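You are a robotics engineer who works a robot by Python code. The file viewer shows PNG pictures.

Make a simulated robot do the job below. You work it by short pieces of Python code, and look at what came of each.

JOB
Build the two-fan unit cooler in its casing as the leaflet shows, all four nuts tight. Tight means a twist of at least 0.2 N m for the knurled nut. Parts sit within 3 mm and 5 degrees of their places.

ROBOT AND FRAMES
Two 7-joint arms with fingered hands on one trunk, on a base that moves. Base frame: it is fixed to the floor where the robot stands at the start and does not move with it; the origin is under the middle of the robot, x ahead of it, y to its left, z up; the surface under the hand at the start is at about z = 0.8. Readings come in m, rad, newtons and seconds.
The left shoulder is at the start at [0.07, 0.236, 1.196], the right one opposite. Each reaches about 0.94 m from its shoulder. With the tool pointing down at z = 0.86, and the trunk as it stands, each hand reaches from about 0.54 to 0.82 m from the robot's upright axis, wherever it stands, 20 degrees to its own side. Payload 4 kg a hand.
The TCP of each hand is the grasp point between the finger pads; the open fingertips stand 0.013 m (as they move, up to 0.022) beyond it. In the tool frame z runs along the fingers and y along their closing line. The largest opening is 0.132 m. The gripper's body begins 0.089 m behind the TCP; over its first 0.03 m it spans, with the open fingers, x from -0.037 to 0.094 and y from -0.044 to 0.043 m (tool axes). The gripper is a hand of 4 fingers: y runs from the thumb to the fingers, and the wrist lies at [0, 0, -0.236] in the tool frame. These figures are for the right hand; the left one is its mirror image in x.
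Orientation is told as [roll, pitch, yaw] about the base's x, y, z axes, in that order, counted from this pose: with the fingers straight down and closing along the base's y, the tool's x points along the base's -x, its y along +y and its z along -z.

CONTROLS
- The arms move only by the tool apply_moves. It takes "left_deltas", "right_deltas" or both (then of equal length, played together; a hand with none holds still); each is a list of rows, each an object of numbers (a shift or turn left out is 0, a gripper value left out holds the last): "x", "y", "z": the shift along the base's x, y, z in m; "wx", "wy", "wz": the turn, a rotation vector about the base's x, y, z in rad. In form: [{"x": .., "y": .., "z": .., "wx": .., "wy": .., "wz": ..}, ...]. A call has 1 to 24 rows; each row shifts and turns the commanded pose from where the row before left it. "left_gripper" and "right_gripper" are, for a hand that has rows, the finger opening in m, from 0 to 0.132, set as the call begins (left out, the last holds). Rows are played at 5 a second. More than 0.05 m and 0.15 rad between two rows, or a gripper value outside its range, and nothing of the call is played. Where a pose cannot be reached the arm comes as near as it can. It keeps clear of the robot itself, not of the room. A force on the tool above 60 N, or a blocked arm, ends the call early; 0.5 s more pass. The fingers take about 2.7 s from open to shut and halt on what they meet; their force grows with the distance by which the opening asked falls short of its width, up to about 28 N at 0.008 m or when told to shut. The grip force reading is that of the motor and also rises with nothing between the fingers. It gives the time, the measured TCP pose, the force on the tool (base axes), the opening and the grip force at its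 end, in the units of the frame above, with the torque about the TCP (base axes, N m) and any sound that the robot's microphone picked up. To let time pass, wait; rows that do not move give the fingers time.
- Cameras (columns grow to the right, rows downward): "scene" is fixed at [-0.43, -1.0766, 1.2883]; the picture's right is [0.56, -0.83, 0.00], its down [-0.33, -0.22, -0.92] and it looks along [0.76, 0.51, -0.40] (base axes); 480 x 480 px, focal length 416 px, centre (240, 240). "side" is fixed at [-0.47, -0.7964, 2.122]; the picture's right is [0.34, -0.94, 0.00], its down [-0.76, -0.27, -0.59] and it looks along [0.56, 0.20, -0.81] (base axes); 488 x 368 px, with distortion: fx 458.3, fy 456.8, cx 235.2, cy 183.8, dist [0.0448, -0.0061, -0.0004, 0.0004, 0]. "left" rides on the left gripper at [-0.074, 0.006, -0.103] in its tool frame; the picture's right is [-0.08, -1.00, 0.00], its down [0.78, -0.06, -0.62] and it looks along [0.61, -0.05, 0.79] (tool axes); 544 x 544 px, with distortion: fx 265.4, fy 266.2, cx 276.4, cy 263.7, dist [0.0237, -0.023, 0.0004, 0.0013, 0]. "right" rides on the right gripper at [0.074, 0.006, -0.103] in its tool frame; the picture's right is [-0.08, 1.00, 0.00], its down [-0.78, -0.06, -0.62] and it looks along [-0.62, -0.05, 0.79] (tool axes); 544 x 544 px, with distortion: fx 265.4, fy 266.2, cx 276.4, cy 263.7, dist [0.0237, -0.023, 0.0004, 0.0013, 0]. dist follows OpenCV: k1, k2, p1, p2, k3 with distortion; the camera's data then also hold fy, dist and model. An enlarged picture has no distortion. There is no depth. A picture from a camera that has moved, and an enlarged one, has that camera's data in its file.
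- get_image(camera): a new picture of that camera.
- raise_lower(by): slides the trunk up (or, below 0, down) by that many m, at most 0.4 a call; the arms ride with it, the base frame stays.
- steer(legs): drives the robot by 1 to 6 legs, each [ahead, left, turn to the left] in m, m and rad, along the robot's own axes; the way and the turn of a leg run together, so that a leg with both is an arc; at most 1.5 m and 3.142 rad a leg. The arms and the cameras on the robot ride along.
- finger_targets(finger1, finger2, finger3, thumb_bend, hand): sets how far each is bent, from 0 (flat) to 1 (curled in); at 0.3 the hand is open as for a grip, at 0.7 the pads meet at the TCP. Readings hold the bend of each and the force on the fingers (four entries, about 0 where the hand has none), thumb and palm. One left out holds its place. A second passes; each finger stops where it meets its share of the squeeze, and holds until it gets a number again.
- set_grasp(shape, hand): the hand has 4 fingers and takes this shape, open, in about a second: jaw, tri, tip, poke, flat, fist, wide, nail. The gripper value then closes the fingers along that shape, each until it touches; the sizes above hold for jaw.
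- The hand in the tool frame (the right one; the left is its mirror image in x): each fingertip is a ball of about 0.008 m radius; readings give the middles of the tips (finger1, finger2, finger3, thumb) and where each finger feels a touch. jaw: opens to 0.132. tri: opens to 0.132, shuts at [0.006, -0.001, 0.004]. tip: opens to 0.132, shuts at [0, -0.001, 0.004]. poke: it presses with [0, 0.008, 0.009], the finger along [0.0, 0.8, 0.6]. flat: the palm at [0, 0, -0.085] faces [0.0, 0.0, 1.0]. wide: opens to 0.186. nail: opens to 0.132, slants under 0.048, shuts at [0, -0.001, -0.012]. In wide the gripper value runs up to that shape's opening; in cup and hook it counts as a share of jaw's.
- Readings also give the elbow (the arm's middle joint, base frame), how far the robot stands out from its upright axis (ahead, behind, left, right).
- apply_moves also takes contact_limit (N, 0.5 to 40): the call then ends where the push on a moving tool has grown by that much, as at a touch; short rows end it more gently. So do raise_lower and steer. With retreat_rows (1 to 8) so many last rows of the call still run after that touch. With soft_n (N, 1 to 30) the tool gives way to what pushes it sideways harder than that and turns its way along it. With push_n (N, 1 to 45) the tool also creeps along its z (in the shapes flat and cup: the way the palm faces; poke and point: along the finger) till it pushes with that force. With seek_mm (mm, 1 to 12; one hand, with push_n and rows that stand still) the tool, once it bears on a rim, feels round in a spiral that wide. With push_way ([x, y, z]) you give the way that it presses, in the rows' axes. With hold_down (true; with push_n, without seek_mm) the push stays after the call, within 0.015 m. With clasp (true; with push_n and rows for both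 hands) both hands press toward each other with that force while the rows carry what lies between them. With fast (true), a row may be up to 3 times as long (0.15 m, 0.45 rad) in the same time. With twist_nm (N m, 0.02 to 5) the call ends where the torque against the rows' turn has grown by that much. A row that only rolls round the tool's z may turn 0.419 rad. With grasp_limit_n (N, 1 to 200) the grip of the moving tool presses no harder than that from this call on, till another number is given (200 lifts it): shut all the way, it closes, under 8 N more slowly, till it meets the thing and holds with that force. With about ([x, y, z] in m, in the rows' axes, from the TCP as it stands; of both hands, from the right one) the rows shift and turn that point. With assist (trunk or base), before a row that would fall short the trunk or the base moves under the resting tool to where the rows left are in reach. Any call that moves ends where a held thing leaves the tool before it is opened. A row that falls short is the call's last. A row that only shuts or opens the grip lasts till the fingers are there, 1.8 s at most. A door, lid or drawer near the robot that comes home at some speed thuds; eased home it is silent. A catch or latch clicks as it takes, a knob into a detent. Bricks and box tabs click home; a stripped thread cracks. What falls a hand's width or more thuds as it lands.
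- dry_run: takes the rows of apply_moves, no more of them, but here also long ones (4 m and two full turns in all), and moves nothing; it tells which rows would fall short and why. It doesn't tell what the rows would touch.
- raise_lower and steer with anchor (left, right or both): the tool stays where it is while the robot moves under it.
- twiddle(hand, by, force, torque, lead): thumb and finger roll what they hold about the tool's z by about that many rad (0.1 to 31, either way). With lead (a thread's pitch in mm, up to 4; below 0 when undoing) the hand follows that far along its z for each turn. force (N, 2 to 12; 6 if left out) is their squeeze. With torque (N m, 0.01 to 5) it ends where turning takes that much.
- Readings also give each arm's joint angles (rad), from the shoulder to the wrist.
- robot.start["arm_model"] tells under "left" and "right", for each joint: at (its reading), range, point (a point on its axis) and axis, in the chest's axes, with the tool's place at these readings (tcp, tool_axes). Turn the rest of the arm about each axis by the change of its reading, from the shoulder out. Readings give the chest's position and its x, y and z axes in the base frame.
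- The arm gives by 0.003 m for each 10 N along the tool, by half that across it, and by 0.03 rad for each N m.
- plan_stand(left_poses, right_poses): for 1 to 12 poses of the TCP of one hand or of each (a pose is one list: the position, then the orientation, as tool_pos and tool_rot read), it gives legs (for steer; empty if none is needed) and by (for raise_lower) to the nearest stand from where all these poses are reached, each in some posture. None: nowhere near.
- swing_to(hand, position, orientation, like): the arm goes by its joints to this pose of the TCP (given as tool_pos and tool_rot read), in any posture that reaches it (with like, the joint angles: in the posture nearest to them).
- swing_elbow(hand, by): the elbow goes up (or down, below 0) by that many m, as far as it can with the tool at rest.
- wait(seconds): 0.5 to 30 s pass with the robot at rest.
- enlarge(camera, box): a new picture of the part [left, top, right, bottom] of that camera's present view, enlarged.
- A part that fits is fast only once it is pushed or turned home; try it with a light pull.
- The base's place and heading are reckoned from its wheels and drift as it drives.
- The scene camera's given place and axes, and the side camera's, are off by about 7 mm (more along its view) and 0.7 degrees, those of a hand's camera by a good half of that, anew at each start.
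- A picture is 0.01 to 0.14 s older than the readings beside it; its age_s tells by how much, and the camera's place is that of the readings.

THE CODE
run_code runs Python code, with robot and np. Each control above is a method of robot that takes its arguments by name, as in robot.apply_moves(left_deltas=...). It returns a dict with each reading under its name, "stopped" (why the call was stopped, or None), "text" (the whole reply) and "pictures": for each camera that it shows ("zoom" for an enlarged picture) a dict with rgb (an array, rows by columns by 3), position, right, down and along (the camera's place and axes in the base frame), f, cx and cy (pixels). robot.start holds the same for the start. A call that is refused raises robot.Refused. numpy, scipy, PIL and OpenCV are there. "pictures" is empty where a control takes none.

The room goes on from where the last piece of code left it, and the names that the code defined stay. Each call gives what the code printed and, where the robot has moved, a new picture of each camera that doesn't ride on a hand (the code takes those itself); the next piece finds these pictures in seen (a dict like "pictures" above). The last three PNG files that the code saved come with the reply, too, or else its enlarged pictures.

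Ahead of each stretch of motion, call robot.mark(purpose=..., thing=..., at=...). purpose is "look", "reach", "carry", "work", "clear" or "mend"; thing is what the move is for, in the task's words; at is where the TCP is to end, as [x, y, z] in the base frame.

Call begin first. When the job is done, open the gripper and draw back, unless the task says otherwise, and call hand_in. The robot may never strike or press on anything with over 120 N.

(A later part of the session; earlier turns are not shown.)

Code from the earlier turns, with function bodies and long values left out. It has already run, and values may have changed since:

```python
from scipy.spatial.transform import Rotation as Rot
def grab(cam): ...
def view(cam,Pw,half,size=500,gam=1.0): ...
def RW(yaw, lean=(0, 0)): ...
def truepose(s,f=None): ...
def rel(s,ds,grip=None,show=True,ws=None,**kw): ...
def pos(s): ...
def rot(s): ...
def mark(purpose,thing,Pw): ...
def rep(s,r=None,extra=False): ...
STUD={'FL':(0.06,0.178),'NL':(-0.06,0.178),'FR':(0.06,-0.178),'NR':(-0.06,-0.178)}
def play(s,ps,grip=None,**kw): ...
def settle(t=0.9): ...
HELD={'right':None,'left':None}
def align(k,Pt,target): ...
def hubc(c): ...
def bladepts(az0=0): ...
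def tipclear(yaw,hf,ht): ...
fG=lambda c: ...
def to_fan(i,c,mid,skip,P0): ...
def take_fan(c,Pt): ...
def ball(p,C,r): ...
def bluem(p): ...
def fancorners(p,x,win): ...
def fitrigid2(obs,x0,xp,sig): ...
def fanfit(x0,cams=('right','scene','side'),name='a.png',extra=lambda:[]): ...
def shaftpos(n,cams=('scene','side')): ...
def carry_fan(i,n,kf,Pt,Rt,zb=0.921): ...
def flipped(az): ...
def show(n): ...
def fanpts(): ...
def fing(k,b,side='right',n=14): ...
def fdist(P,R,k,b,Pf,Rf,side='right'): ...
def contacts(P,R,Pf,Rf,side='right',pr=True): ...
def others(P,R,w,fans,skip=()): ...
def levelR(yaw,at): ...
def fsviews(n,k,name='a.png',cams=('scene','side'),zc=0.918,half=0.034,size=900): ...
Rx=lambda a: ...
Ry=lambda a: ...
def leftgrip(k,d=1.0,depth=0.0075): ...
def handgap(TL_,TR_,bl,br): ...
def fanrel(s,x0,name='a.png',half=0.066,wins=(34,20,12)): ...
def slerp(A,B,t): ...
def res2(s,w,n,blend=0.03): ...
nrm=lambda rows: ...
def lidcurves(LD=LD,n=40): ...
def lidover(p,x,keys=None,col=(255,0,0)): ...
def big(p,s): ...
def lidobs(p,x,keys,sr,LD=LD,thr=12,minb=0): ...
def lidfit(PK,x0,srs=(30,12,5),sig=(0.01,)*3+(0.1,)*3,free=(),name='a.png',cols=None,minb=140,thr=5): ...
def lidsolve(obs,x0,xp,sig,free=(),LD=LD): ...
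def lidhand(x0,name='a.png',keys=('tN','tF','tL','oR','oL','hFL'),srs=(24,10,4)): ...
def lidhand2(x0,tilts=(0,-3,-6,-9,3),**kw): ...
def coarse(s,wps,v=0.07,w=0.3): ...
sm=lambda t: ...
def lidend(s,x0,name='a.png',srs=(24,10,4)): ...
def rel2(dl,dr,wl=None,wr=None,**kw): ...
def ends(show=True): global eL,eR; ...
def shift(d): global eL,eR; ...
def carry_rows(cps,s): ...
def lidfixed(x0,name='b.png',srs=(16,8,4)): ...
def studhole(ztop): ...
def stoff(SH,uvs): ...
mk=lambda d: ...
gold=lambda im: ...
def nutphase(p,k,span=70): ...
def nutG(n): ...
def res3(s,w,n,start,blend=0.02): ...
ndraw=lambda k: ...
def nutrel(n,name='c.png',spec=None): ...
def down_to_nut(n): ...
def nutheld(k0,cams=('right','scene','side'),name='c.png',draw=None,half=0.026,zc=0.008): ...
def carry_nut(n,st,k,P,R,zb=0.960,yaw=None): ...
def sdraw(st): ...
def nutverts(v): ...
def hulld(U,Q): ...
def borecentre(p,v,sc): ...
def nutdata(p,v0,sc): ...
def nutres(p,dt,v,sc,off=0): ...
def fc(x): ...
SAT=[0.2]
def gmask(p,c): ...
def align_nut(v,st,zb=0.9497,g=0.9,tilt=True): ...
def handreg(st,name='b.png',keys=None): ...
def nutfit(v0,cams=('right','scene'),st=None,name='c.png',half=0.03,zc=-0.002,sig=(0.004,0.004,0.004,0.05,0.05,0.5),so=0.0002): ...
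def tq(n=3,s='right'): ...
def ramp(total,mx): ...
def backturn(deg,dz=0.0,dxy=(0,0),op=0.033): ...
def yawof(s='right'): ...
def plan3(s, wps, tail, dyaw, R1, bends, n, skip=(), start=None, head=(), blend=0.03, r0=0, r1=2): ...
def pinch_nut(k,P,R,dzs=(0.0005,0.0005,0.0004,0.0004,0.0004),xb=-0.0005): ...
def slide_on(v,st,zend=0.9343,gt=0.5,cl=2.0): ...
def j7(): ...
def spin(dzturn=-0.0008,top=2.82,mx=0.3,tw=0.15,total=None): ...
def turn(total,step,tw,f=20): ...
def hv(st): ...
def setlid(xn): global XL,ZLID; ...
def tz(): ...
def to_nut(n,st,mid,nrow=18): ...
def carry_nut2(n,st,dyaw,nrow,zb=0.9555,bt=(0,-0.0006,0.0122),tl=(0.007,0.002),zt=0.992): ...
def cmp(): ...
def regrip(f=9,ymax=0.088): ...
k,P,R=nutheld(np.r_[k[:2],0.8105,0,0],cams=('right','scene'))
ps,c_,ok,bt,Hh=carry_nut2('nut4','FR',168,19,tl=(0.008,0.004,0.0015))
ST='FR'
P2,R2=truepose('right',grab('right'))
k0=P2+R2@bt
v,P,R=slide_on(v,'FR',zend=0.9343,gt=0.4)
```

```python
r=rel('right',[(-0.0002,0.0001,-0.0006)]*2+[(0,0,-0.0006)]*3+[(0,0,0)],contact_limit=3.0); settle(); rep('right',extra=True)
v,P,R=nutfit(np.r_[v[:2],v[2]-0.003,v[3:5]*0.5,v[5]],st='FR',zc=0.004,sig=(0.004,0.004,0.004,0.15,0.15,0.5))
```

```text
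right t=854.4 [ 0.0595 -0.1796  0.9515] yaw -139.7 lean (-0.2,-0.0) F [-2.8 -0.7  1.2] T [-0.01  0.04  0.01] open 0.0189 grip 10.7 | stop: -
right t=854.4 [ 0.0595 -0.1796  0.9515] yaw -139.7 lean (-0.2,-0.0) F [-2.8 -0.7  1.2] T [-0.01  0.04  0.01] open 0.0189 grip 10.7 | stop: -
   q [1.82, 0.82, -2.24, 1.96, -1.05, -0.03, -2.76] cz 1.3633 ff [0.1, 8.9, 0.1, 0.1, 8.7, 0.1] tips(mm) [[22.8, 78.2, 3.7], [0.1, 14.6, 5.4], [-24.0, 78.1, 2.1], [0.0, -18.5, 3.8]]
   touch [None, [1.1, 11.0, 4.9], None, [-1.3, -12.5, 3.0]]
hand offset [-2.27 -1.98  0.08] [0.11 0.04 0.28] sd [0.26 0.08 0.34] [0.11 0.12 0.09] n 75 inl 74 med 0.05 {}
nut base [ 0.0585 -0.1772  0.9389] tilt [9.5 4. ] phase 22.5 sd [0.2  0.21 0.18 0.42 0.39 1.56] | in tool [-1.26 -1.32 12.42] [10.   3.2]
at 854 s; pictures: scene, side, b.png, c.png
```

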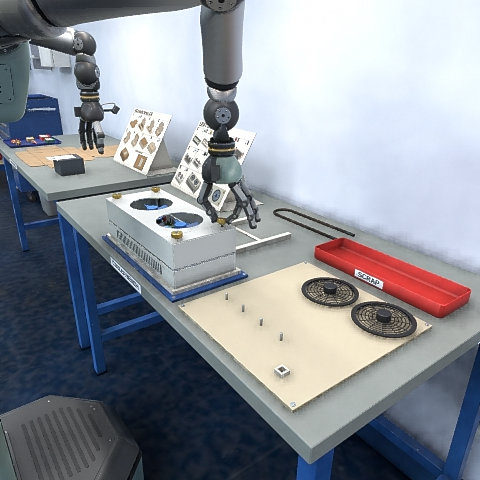

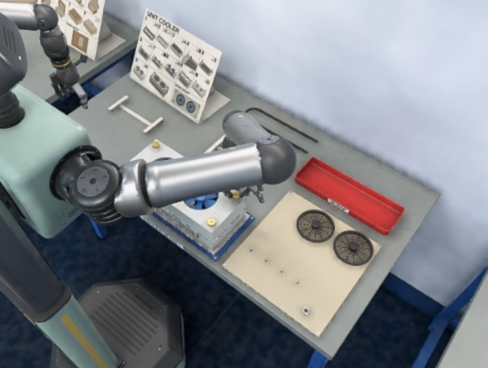

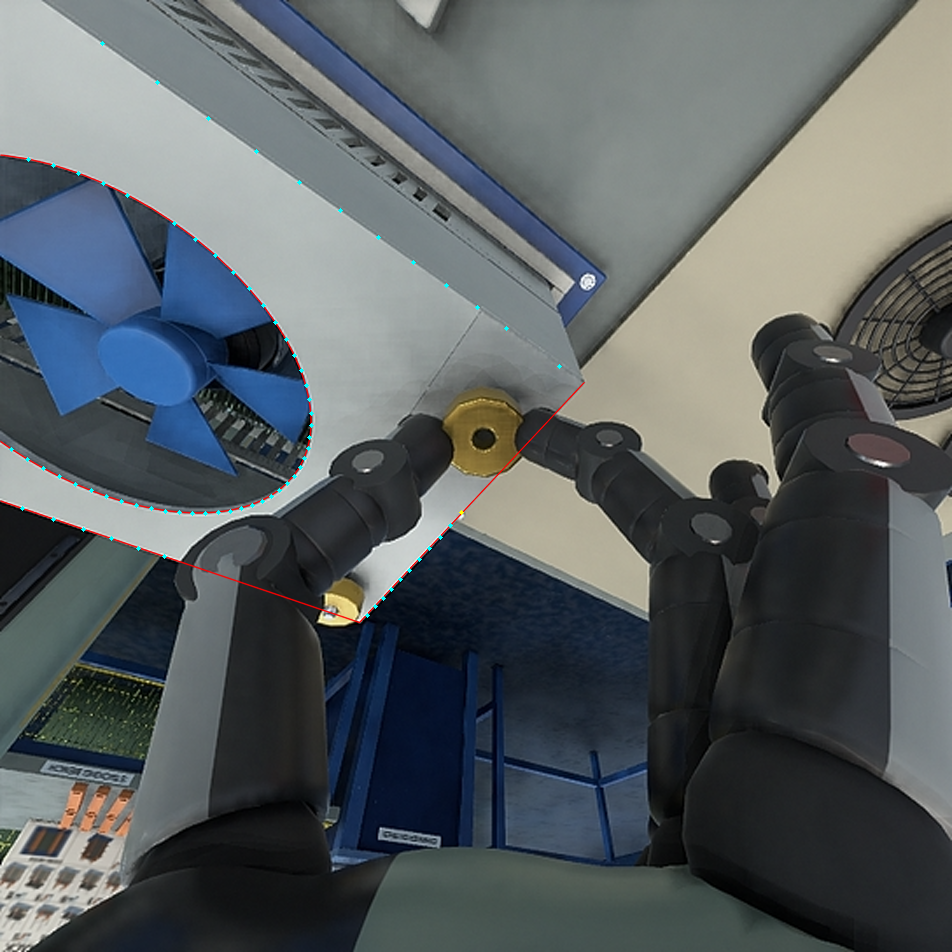

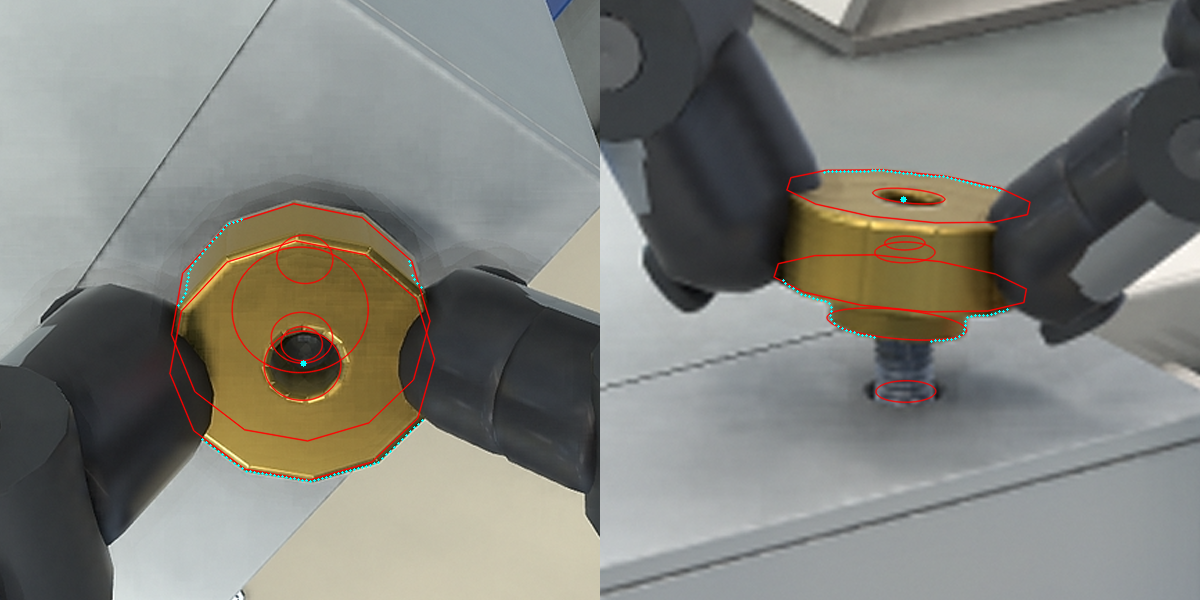

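```python
mark('mend','knurled nut 4, cocked on its stud',np.r_[STUD['FR'],0.951])
kk=v[:5].copy(); kk[3:]*=0.9
d,w=align(kk,P,np.r_[STUD['FR'],v[2]]); d+=[-0.0008,-0.0002,0]; print(np.round(d*1000,2),np.degrees(w))
fr=(0.2,0.3,0.3,0.2); rel('right',[d*f for f in fr],ws=[w*f for f in fr]); settle(); rep('right',extra=True)
v,P,R=nutfit(np.r_[STUD['FR'],v[2],0,0,v[5]],st='FR',zc=0.004,sig=(0.004,0.004,0.004,0.15,0.15,0.5))
```

```text
[-1.2  -0.35  0.09] [ 3.5594 -8.4796  0.    ]
right t=855.7 [ 0.0573 -0.1804  0.9506] yaw -139.9 lean (-8.7,-3.6) F [-1.  -1.6 -0.4] T [ 0.01  0.   -0.01] open 0.0188 grip 11.0 | stop: -
right t=855.7 [ 0.0573 -0.1804  0.9506] yaw -139.9 lean (-8.7,-3.6) F [-1.  -1.6 -0.4] T [ 0.01  0.   -0.01] open 0.0188 grip 11.0 | stop: -
   q [1.77, 0.98, -2.19, 2.08, -0.98, -0.22, -2.82] cz 1.3613 ff [0.0, 9.3, 0.0, 0.1, 8.7, 0.1] tips(mm) [[22.8, 78.2, 3.7], [0.1, 14.6, 5.4], [-24.0, 78.1, 2.1], [0.0, -18.5, 3.8]]
   touch [None, [0.9, 11.1, 5.1], None, [-0.6, -12.9, 2.7]]
hand offset [-0.96 -2.2  -1.3 ] [0.15 0.07 0.3 ] sd [0.16 0.07 0.33] [0.13 0.11 0.08] n 73 inl 73 med 0.06 {}
nut base [ 0.0594 -0.1771  0.938 ] tilt [3.  1.7] phase 24.3 sd [0.2  0.2  0.19 0.45 0.42 1.62] | in tool [-1.59 -1.37 12.7 ] [12.3  3.6]
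at 856 s; pictures: scene, side, b.png, c.png
```

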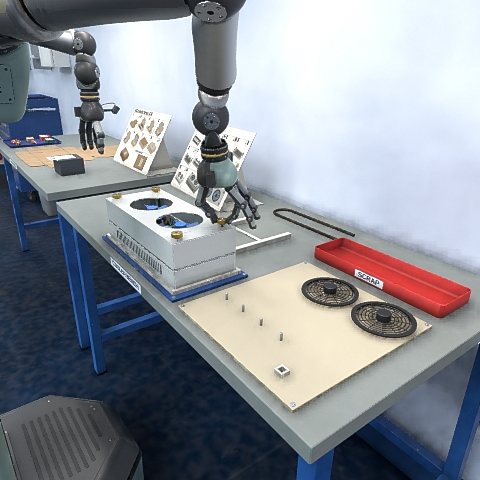

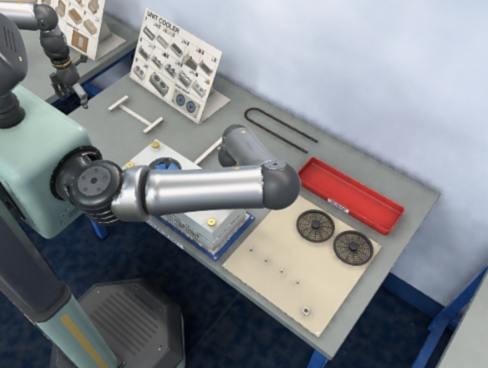

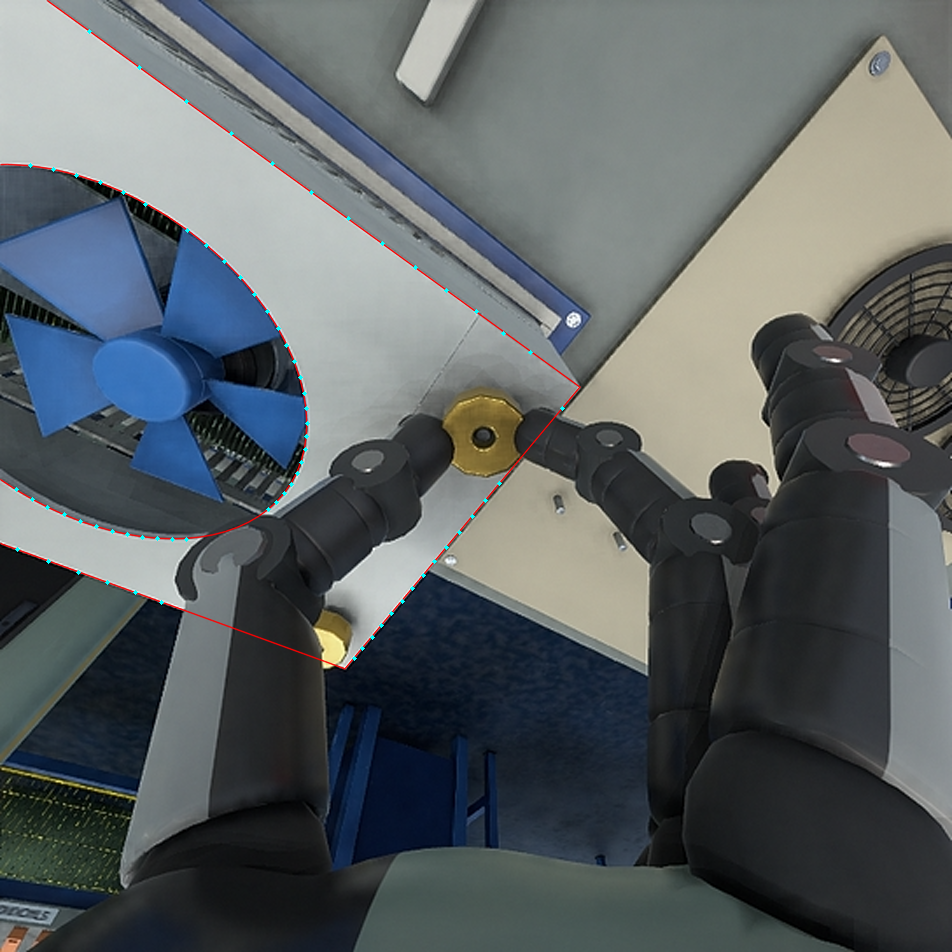

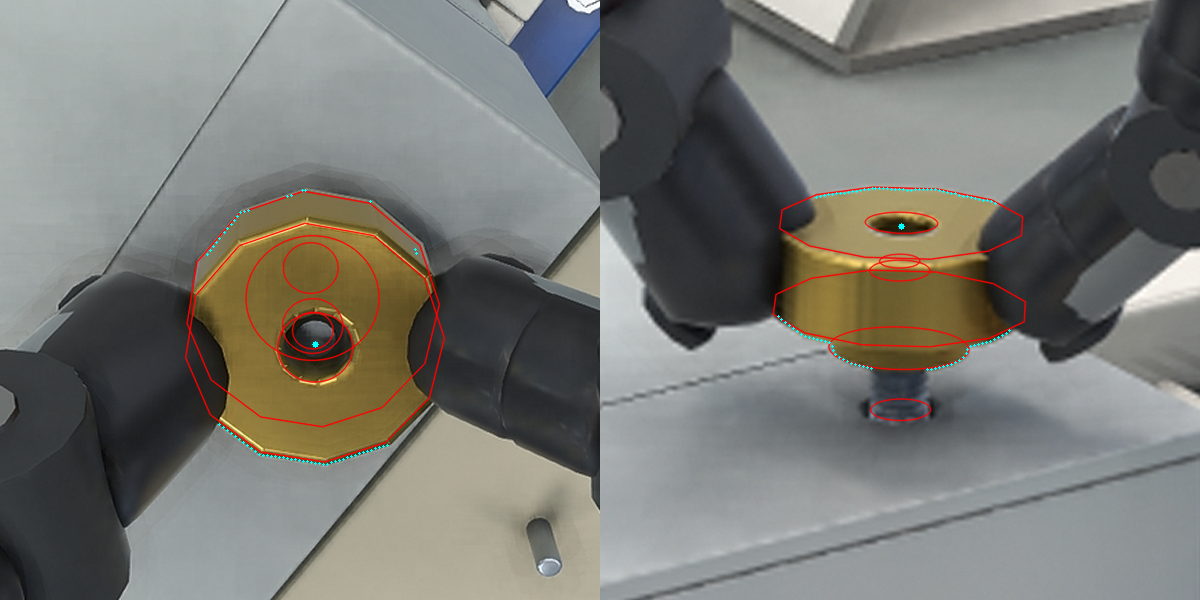

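```python
mark('carry','knurled nut 4 onto its stud',np.r_[STUD['FR'],0.947])
w=np.radians([0.9,-2.8,0]); d=np.array([-0.0003,-0.0005,0])+np.cross(w,[0,0,0.0045])
zs=[0.0003,0.0004,0.0005,0.0006,0.0006,0.0005,0.0005,0.0004,0,0]; fl=[0.4,0.35,0.25]+[0]*7
r=rel('right',[d*a+[0,0,-z] for a,z in zip(fl,zs)],ws=[w*a for a in fl],contact_limit=3.5); settle(); rep('right',extra=True)
v,P,R=nutfit(np.r_[STUD['FR'],0.935,0,0,v[5]],st='FR',zc=0.004,sig=(0.004,0.004,0.004,0.15,0.15,0.5))
```

```text
right t=857.9 [ 0.0565 -0.181   0.9459] yaw -139.8 lean (-11.7,-4.6) F [-0.5 -1.6 -0.5] T [ 0.    0.   -0.02] open 0.0188 grip 11.0 | stop: stopped in row 9 (right hand): the force on the tool changed by as much as was asked; the commanded pose now l
right t=857.9 [ 0.0565 -0.181   0.9459] yaw -139.8 lean (-11.7,-4.6) F [-0.5 -1.6 -0.5] T [ 0.    0.   -0.02] open 0.0188 grip 11.0 | stop: stopped in row 9 (right hand): the force on the tool changed by as much as was asked; the commanded pose now l
   q [1.76, 1.02, -2.2, 2.12, -0.94, -0.28, -2.85] cz 1.3614 ff [0.0, 9.7, 0.0, 0.1, 9.2, 0.0] tips(mm) [[22.8, 78.2, 3.7], [0.1, 14.6, 5.4], [-24.0, 78.1, 2.1], [0.0, -18.5, 3.8]]
   touch [None, [1.4, 10.6, 4.7], None, [-1.0, -13.0, 3.3]]
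hand offset [-2.57 -1.92 -0.01] [0.19 0.03 0.23] sd [0.15 0.07 0.33] [0.13 0.1  0.08] n 72 inl 72 med 0.06 {}
nut base [ 0.0592 -0.1772  0.9353] tilt [0.6 1.1] phase 24.9 sd [0.2  0.21 0.2  0.5  0.51 1.47] | in tool [-1.68 -1.37 12.52] [13.1  3.5]
at 858 s; pictures: scene, side, b.png, c.png
```

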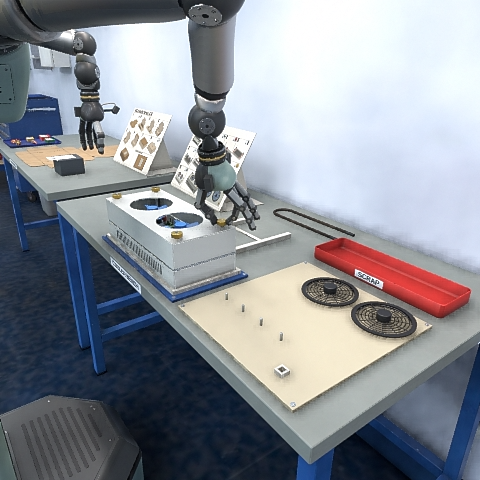

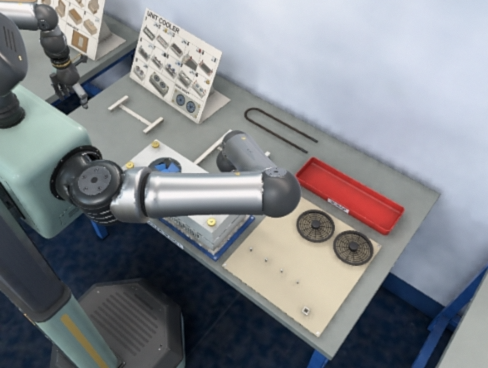

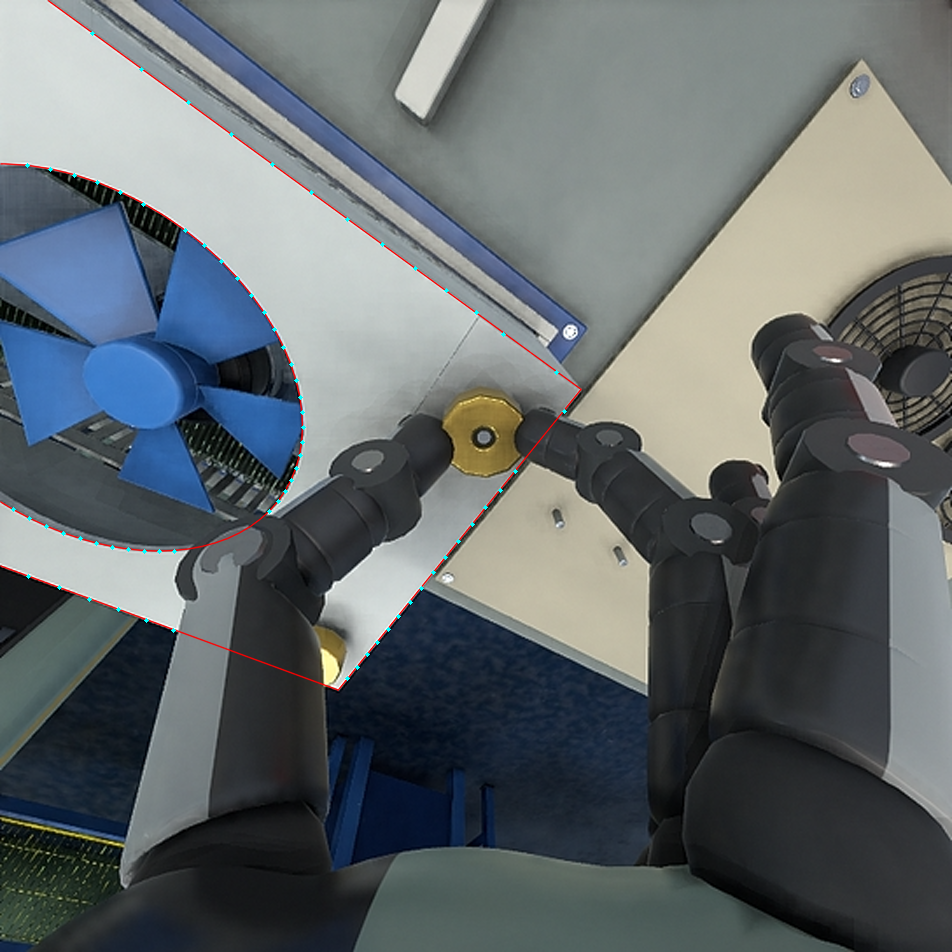

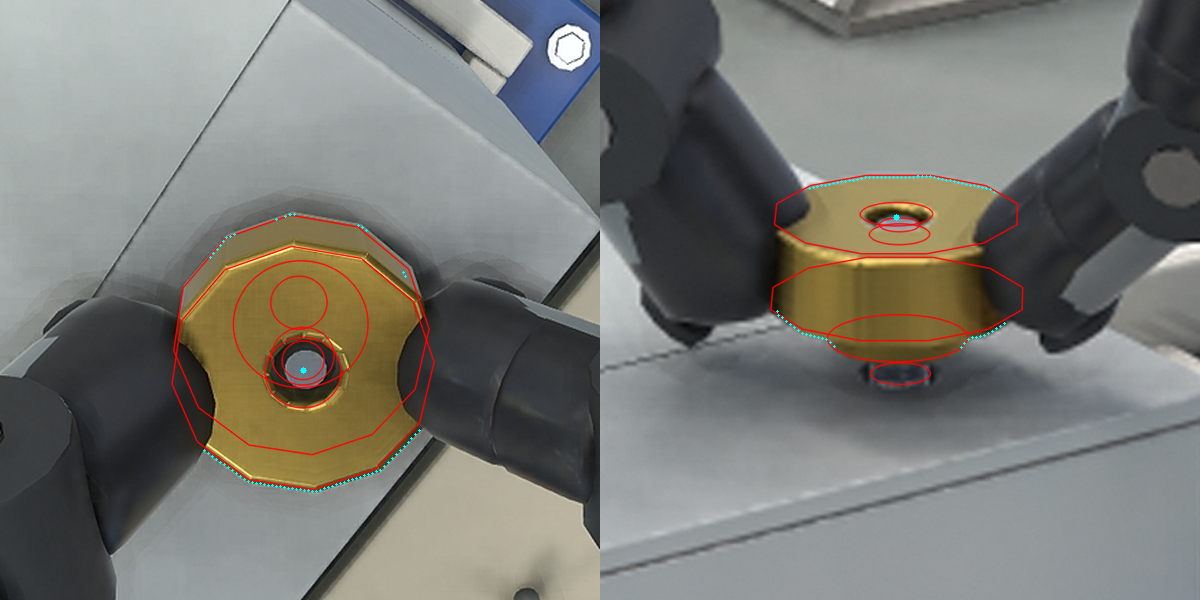

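```python
mark('work','knurled nut 4',np.r_[STUD['FR'],0.944]); HELD['right']=None
rel('right',[(0,0,0)],grip=0.033); 
Rt=RW(-133); w=Rot.from_matrix(Rt@rot('right').T).as_rotvec(); d=np.r_[STUD['FR'],0.9467]+Rt@[0.0004,0.0006,0]-P; print(P,np.round(d*1000,2),np.degrees(w))
fr=(0.15,0.25,0.25,0.2,0.15); rel('right',[d*f for f in fr],ws=[w*f for f in fr]); settle(); rep('right',extra=True)
v,P,R=nutfit(np.r_[STUD['FR'],0.935,0,0,v[5]],st='FR',zc=0.004); print(P,pos('right'),np.round(R.T@(np.r_[STUD[ST],0.94]-P)*1000,2))
pA=view('scene',np.r_[STUD[ST],0.938],0.022,800)
```

```text
right t=859.6 [ 0.0577 -0.1816  0.9472] yaw -139.8 lean (-11.7,-4.6) F [ 0.6  0.4 -0.1] T [ 0.    0.   -0.02] open 0.0331 grip 0.0 | stop: -
[ 0.0587 -0.1782  0.9479] [ 1.88  1.51 -1.24] [-5.3264 11.4277  6.3501]
right t=861.1 [ 0.0594 -0.1794  0.9466] yaw -133.0 lean (0.0,-0.0) F [-0.3  0.6 -0.5] T [ 0.    0.   -0.01] open 0.0331 grip 0.1 | stop: -
right t=861.1 [ 0.0594 -0.1794  0.9466] yaw -133.0 lean (0.0,-0.0) F [-0.3  0.6 -0.5] T [ 0.    0.   -0.01] open 0.0331 grip 0.1 | stop: -
   q [1.77, 0.84, -2.18, 1.95, -1.09, -0.04, -2.89] cz 1.3611 ff [0.0, 0.1, 0.0, 0.0, 0.0, 0.1] tips(mm) [[22.8, 101.3, -11.6], [-0.1, 25.1, 4.9], [-23.0, 103.0, -13.1], [0.6, -26.3, 4.0]]
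hand offset [-1.11 -1.04  0.34] [ 0.17 -0.01  0.11] sd [0.29 0.08 0.39] [0.12 0.12 0.11] n 68 inl 67 med 0.04 {}
nut base [ 0.0592 -0.1773  0.9352] tilt [0.5 1. ] phase 25.5 sd [0.2  0.21 0.18 0.41 0.41 1.11] | in tool [-2.09 -0.62 11.11] [ 1.2 -0.4]
[ 0.061  -0.1763  0.9463] [ 0.0594 -0.1794  0.9466] [-1.04 -0.59  6.35]
at 861 s; pictures: scene, side, b.png, c.png
```

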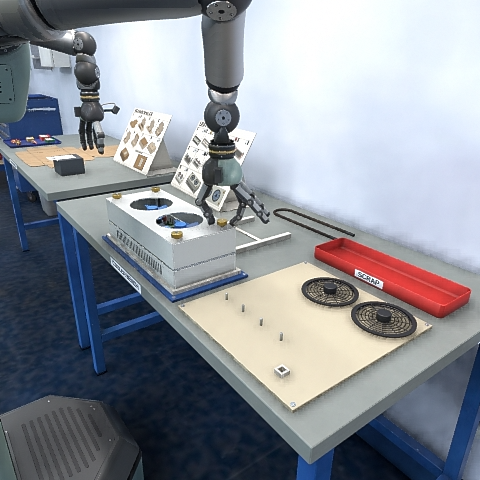

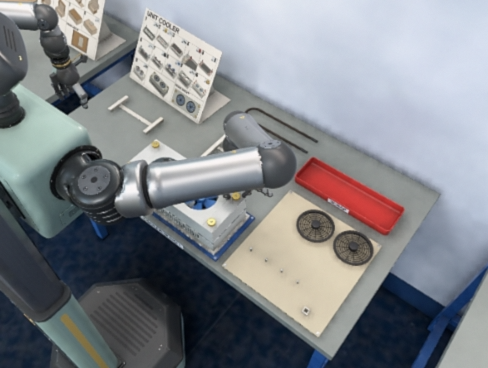

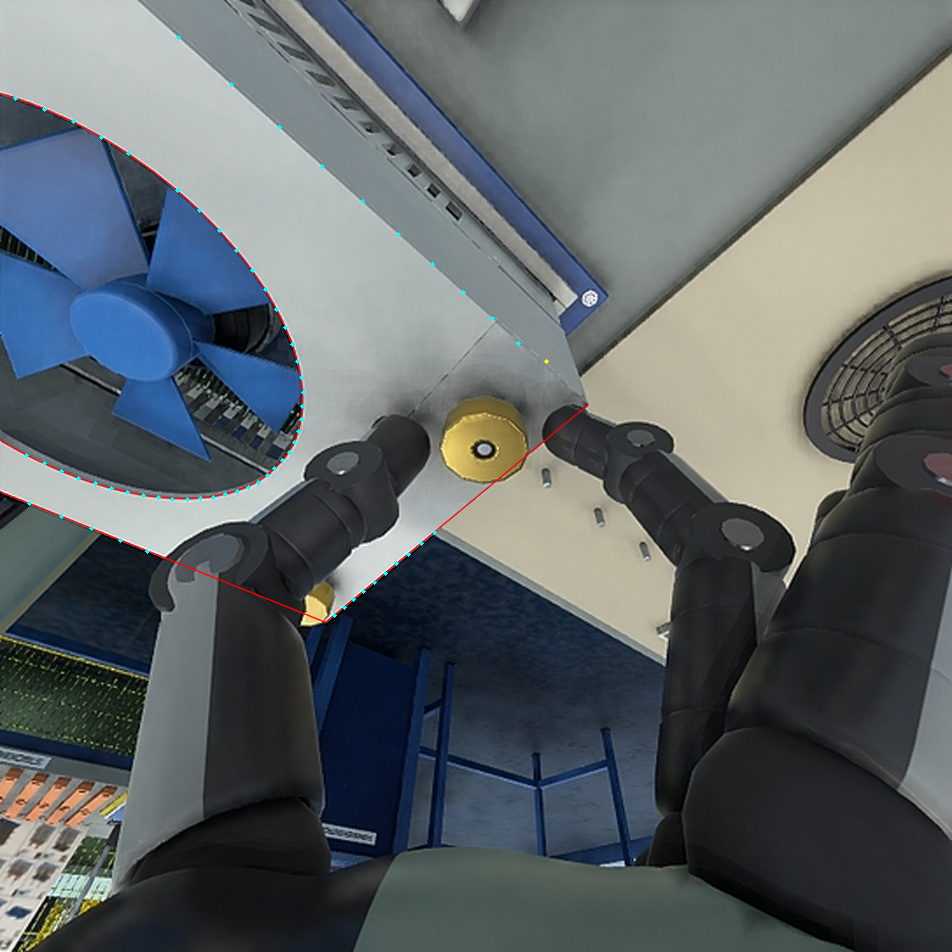

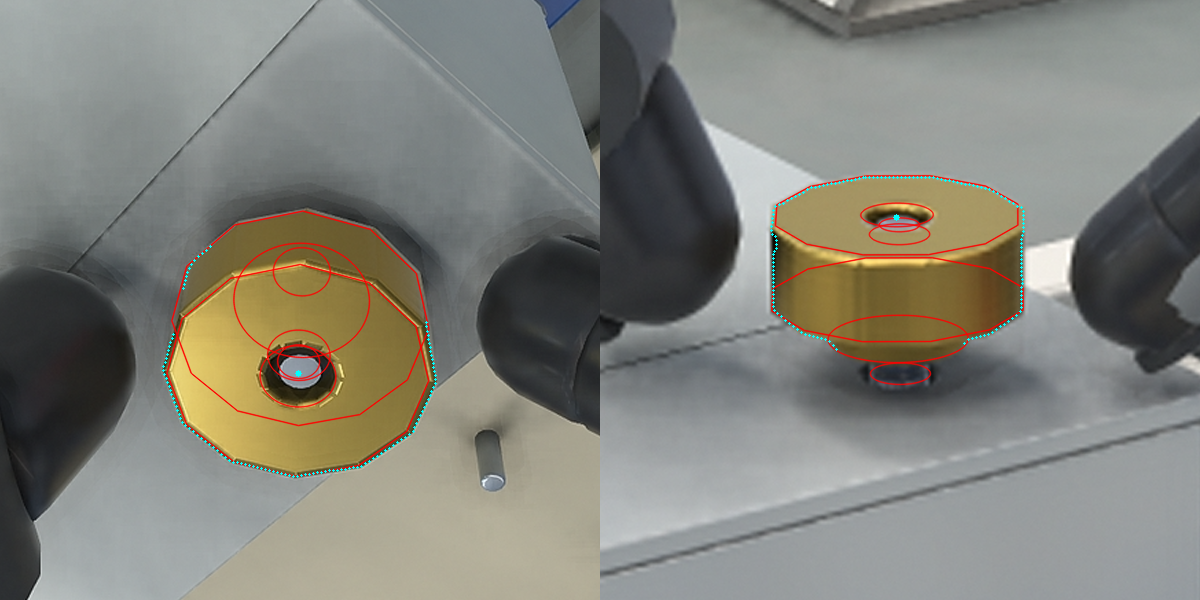

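```python
rel('right',[(-0.0006,-0.0006,0)],grip=0.028,show=False)
regrip(9,0.1)
TT=0; a,r=spin(dzturn=-0.0007,top=2.86,tw=0.12); TT+=a
cmp()
```

```text
right t=863.3 [ 0.0586 -0.1804  0.946 ] yaw -133.2 lean (0.0,-0.0) F [-0.6  0.2  0.1] T [ 0.01 -0.01 -0.05] open 0.0215 grip 9.2 | stop: -
   q [1.77, 0.84, -2.18, 1.95, -1.09, -0.04, -2.89] cz 1.3611 ff [0.0, 7.1, 0.0, 0.0, 7.9, 0.1] tips(mm) [[23.1, 93.8, -4.5], [0.2, 17.7, 5.5], [-22.9, 90.7, -1.7], [-0.7, -20.7, 2.4]]
   meanF [-0.4 -0.1  0.2]   touch [None, [1.3, 12.3, 4.7], None, [-0.1, -13.8, 3.5]]
right t=868.0 [ 0.0598 -0.179   0.9464] yaw -103.1 lean (0.1,0.1) F [ 1.2  0.8 -0.4] T [ 0.   -0.03  0.02] open 0.0207 grip 4.0 | stop: -
right t=868.0 [ 0.0598 -0.179   0.9464] yaw -103.1 lean (0.1,0.1) F [ 1.2  0.8 -0.4] T [ 0.   -0.03  0.02] open 0.0207 grip 4.0 | stop: -
   q [1.5, 0.91, -1.81, 1.92, -1.31, -0.14, 2.8] cz 1.3639 ff [0.0, 5.4, 0.0, 0.0, 4.6, 0.0] tips(mm) [[23.6, 78.6, 3.2], [0.2, 17.7, 5.5], [-22.2, 78.7, 4.3], [0.4, -20.3, 3.0]]
   touch [None, [0.6, 11.0, 5.3], None, [-0.5, -13.4, 2.3]]
turns 0.9158045519656214 j7 2.803
at 868 s; pictures: scene, side, a.png
```

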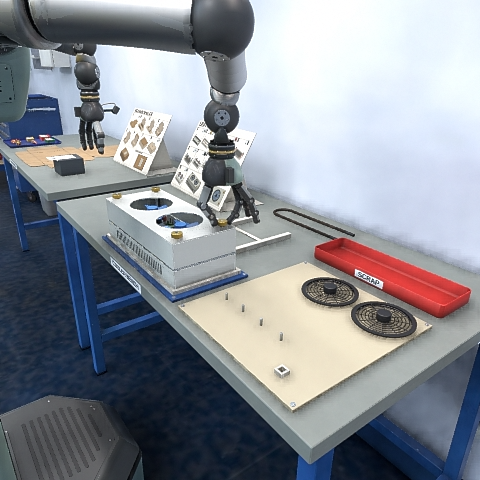

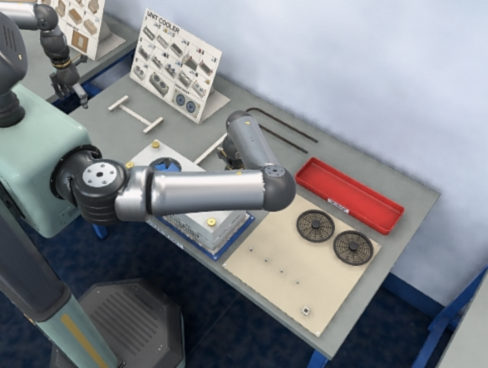

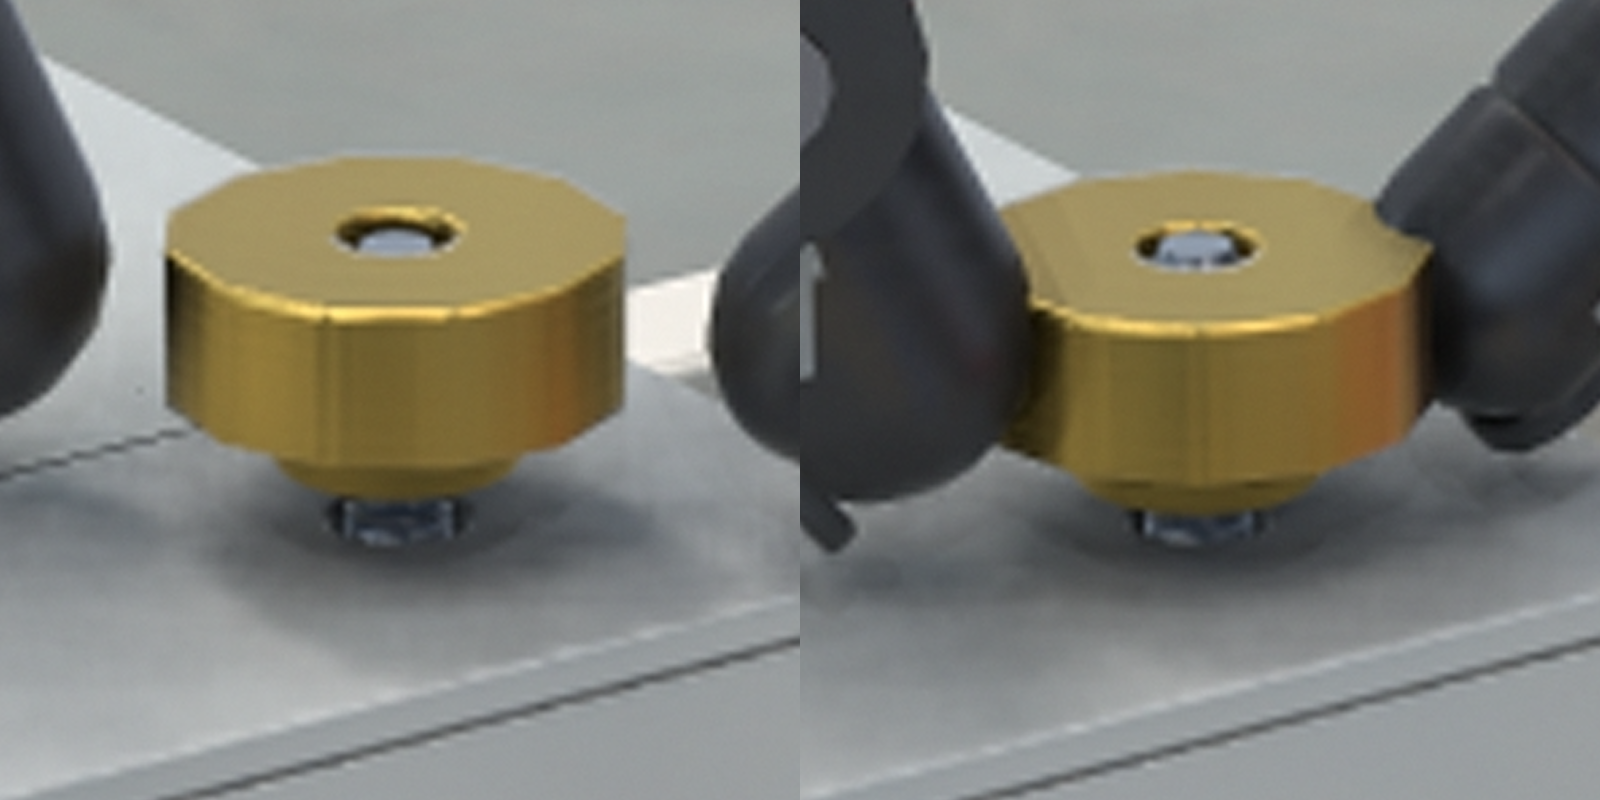

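```python
for dzb,dzt in ((-0.0003,-0.0005),(-0.0004,-0.0004),(-0.0004,-0.0002)):
    backturn(331,dz=dzb); print(j7())
    regrip(9,0.11)
    a,r=spin(total=np.radians(332),dzturn=dzt); TT+=a
    assert not r['stopped']
cmp()
backturn(333,dz=0.0); print(j7()); settle(); rep('right',extra=True)
v,P,R=nutfit(np.r_[STUD[ST],0.9316,0,0,np.radians(yawof()%30)],st=ST,zc=0.004,sig=(0.004,0.004,0.004,0.005,0.005,0.5)); print(P,pos('right'),np.round(R.T@(np.r_[STUD[ST],0.94]-P)*1000,2))
```

```text
right t=873.7 [ 0.0584 -0.1797  0.9474] yaw -131.7 lean (0.1,0.0) F [-0.1  0.3  0.3] T [-0.02 -0.05 -0.02] open 0.0322 grip 0.1 | stop: -
-2.904
right t=875.0 [ 0.0586 -0.1798  0.947 ] yaw -131.9 lean (-0.0,0.1) F [ 0.6 -0.3  0.2] T [-0.02  0.03 -0.01] open 0.0199 grip 9.0 | stop: -
   q [1.8, 0.83, -2.22, 1.95, -1.07, -0.03, -2.9] cz 1.3583 ff [0.0, 8.5, 0.1, 0.0, 8.5, 0.0] tips(mm) [[23.1, 94.3, -5.5], [-0.1, 16.9, 5.0], [-22.9, 95.2, -5.9], [0.3, -21.5, 3.0]]
   meanF [-0.2  0.3 -0. ]   touch [None, [0.4, 10.3, 4.7], None, [-1.1, -14.0, 3.0]]
right t=879.6 [ 0.0607 -0.1796  0.9447] yaw -103.7 lean (0.1,0.2) F [-0.2  1.1 -0.4] T [0.04 0.   0.05] open 0.0192 grip 9.0 | stop: -
right t=879.6 [ 0.0607 -0.1796  0.9447] yaw -103.7 lean (0.1,0.2) F [-0.2  1.1 -0.4] T [0.04 0.   0.05] open 0.0192 grip 9.0 | stop: -
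   q [1.53, 0.91, -1.85, 1.92, -1.28, -0.13, 2.82] cz 1.3641 ff [0.1, 8.1, 0.1, 0.1, 8.5, 0.1] tips(mm) [[23.1, 77.3, 4.2], [-0.1, 16.9, 5.0], [-23.4, 77.5, 4.1], [-0.2, -20.2, 3.9]]
   touch [None, [-0.2, 11.1, 4.6], None, [-0.1, -13.4, 4.6]]
right t=885.3 [ 0.0574 -0.1794  0.9469] yaw -132.6 lean (0.2,-0.0) F [-0.1 -0.9 -0.9] T [ 0.01 -0.01 -0.03] open 0.0313 grip 0.1 | stop: -
-2.89
right t=886.6 [ 0.058  -0.1813  0.9457] yaw -133.0 lean (0.1,0.0) F [-0.6  0.4 -0.7] T [ 0.    0.   -0.03] open 0.0207 grip 9.1 | stop: -
   q [1.78, 0.83, -2.2, 1.95, -1.08, -0.04, -2.89] cz 1.3613 ff [0.0, 8.0, 0.1, 0.0, 8.5, 0.0] tips(mm) [[22.4, 93.7, -4.4], [0.1, 17.9, 4.7], [-23.2, 93.8, -4.0], [0.1, -20.2, 3.8]]
   meanF [-0.2  0.2  0. ]   touch [None, [2.4, 12.4, 4.9], None, [0.1, -13.1, 3.5]]
right t=891.3 [ 0.0593 -0.1792  0.9462] yaw -104.9 lean (-0.0,-0.0) F [-0.2  0.9  0.5] T [-0.01  0.02  0.  ] open 0.0194 grip 3.8 | stop: -
right t=891.3 [ 0.0593 -0.1792  0.9462] yaw -104.9 lean (-0.0,-0.0) F [-0.2  0.9  0.5] T [-0.01  0.02  0.  ] open 0.0194 grip 3.8 | stop: -
   q [1.52, 0.91, -1.83, 1.92, -1.3, -0.14, 2.84] cz 1.3614 ff [0.0, 7.3, 0.1, 0.0, 8.2, 0.0] tips(mm) [[23.1, 78.5, 4.2], [-0.1, 17.3, 4.7], [-22.3, 77.9, 3.9], [0.1, -20.2, 3.8]]
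   touch [None, [0.0, 11.6, 4.7], None, [-0.4, -13.4, 4.0]]
right t=897.1 [ 0.0596 -0.1794  0.9443] yaw -133.7 lean (0.3,0.1) F [-0.1 -0.4 -0.2] T [0.   0.02 0.03] open 0.0314 grip 0.0 | stop: -
-2.869
right t=898.4 [ 0.0592 -0.1791  0.9443] yaw -134.0 lean (0.2,0.1) F [-0.1  0.2 -0.5] T [-0.01 -0.   -0.06] open 0.0216 grip 9.3 | stop: -
   q [1.81, 0.82, -2.24, 1.95, -1.05, -0.02, -2.86] cz 1.3596 ff [0.0, 7.5, 0.0, 0.0, 7.8, 0.0] tips(mm) [[23.0, 93.9, -4.6], [0.1, 17.9, 4.3], [-23.1, 90.7, -2.2], [-0.1, -21.1, 3.5]]
   meanF [-0.1  0.4 -0. ]   touch [None, [1.2, 11.9, 5.4], None, [-0.3, -13.9, 3.4]]
right t=903.0 [ 0.0592 -0.179   0.9443] yaw -106.0 lean (0.1,-0.3) F [-0.2  3.  -0.1] T [-0.01 -0.04  0.  ] open 0.0208 grip 8.9 | stop: -
right t=903.0 [ 0.0592 -0.179   0.9443] yaw -106.0 lean (0.1,-0.3) F [-0.2  3.  -0.1] T [-0.01 -0.04  0.  ] open 0.0208 grip 8.9 | stop: -
   q [1.5, 0.92, -1.81, 1.92, -1.31, -0.13, 2.85] cz 1.3593 ff [0.0, 7.1, 0.0, 0.1, 8.6, 0.0] tips(mm) [[23.2, 76.9, 2.8], [-0.1, 16.5, 5.0], [-23.3, 82.7, 2.1], [0.2, -19.8, 3.2]]
   touch [None, [-0.6, 11.5, 5.3], None, [-0.1, -12.3, 2.7]]
turns 3.6825528171038555 j7 2.85
right t=908.6 [ 0.0599 -0.1809  0.9453] yaw -132.5 lean (0.1,-0.1) F [-0.1 -0.8 -0.2] T [0.03 0.02 0.  ] open 0.0321 grip 0.1 | stop: -
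-2.902
right t=908.6 [ 0.0599 -0.1809  0.9453] yaw -132.5 lean (0.1,-0.1) F [-0.1 -0.8 -0.2] T [0.03 0.02 0.  ] open 0.0321 grip 0.1 | stop: -
   q [1.76, 0.84, -2.18, 1.94, -1.09, -0.04, -2.9] cz 1.362 ff [0.0, 0.0, 0.1, 0.0, 0.1, 0.1] tips(mm) [[23.3, 100.3, -9.0], [-0.2, 24.0, 5.2], [-23.4, 98.6, -8.6], [-0.7, -26.4, 3.0]]
hand offset [-2.5  -3.12 -1.2 ] [ 0.11 -0.01  0.16] sd [0.28 0.08 0.38] [0.12 0.12 0.1 ] n 68 inl 68 med 0.05 {}
nut base [ 0.0593 -0.1773  0.9317] tilt [0.1 0.2] phase 23.1 sd [0.19 0.21 0.18 0.25 0.26 1.  ] | in tool [-0.68 -0.47 14.55] [ 0.2 -0. ]
[ 0.0601 -0.1771  0.9462] [ 0.0599 -0.1809  0.9453] [ 0.2  -0.48  6.2 ]
at 909 s; pictures: scene, side, a.png, b.png, c.png
```

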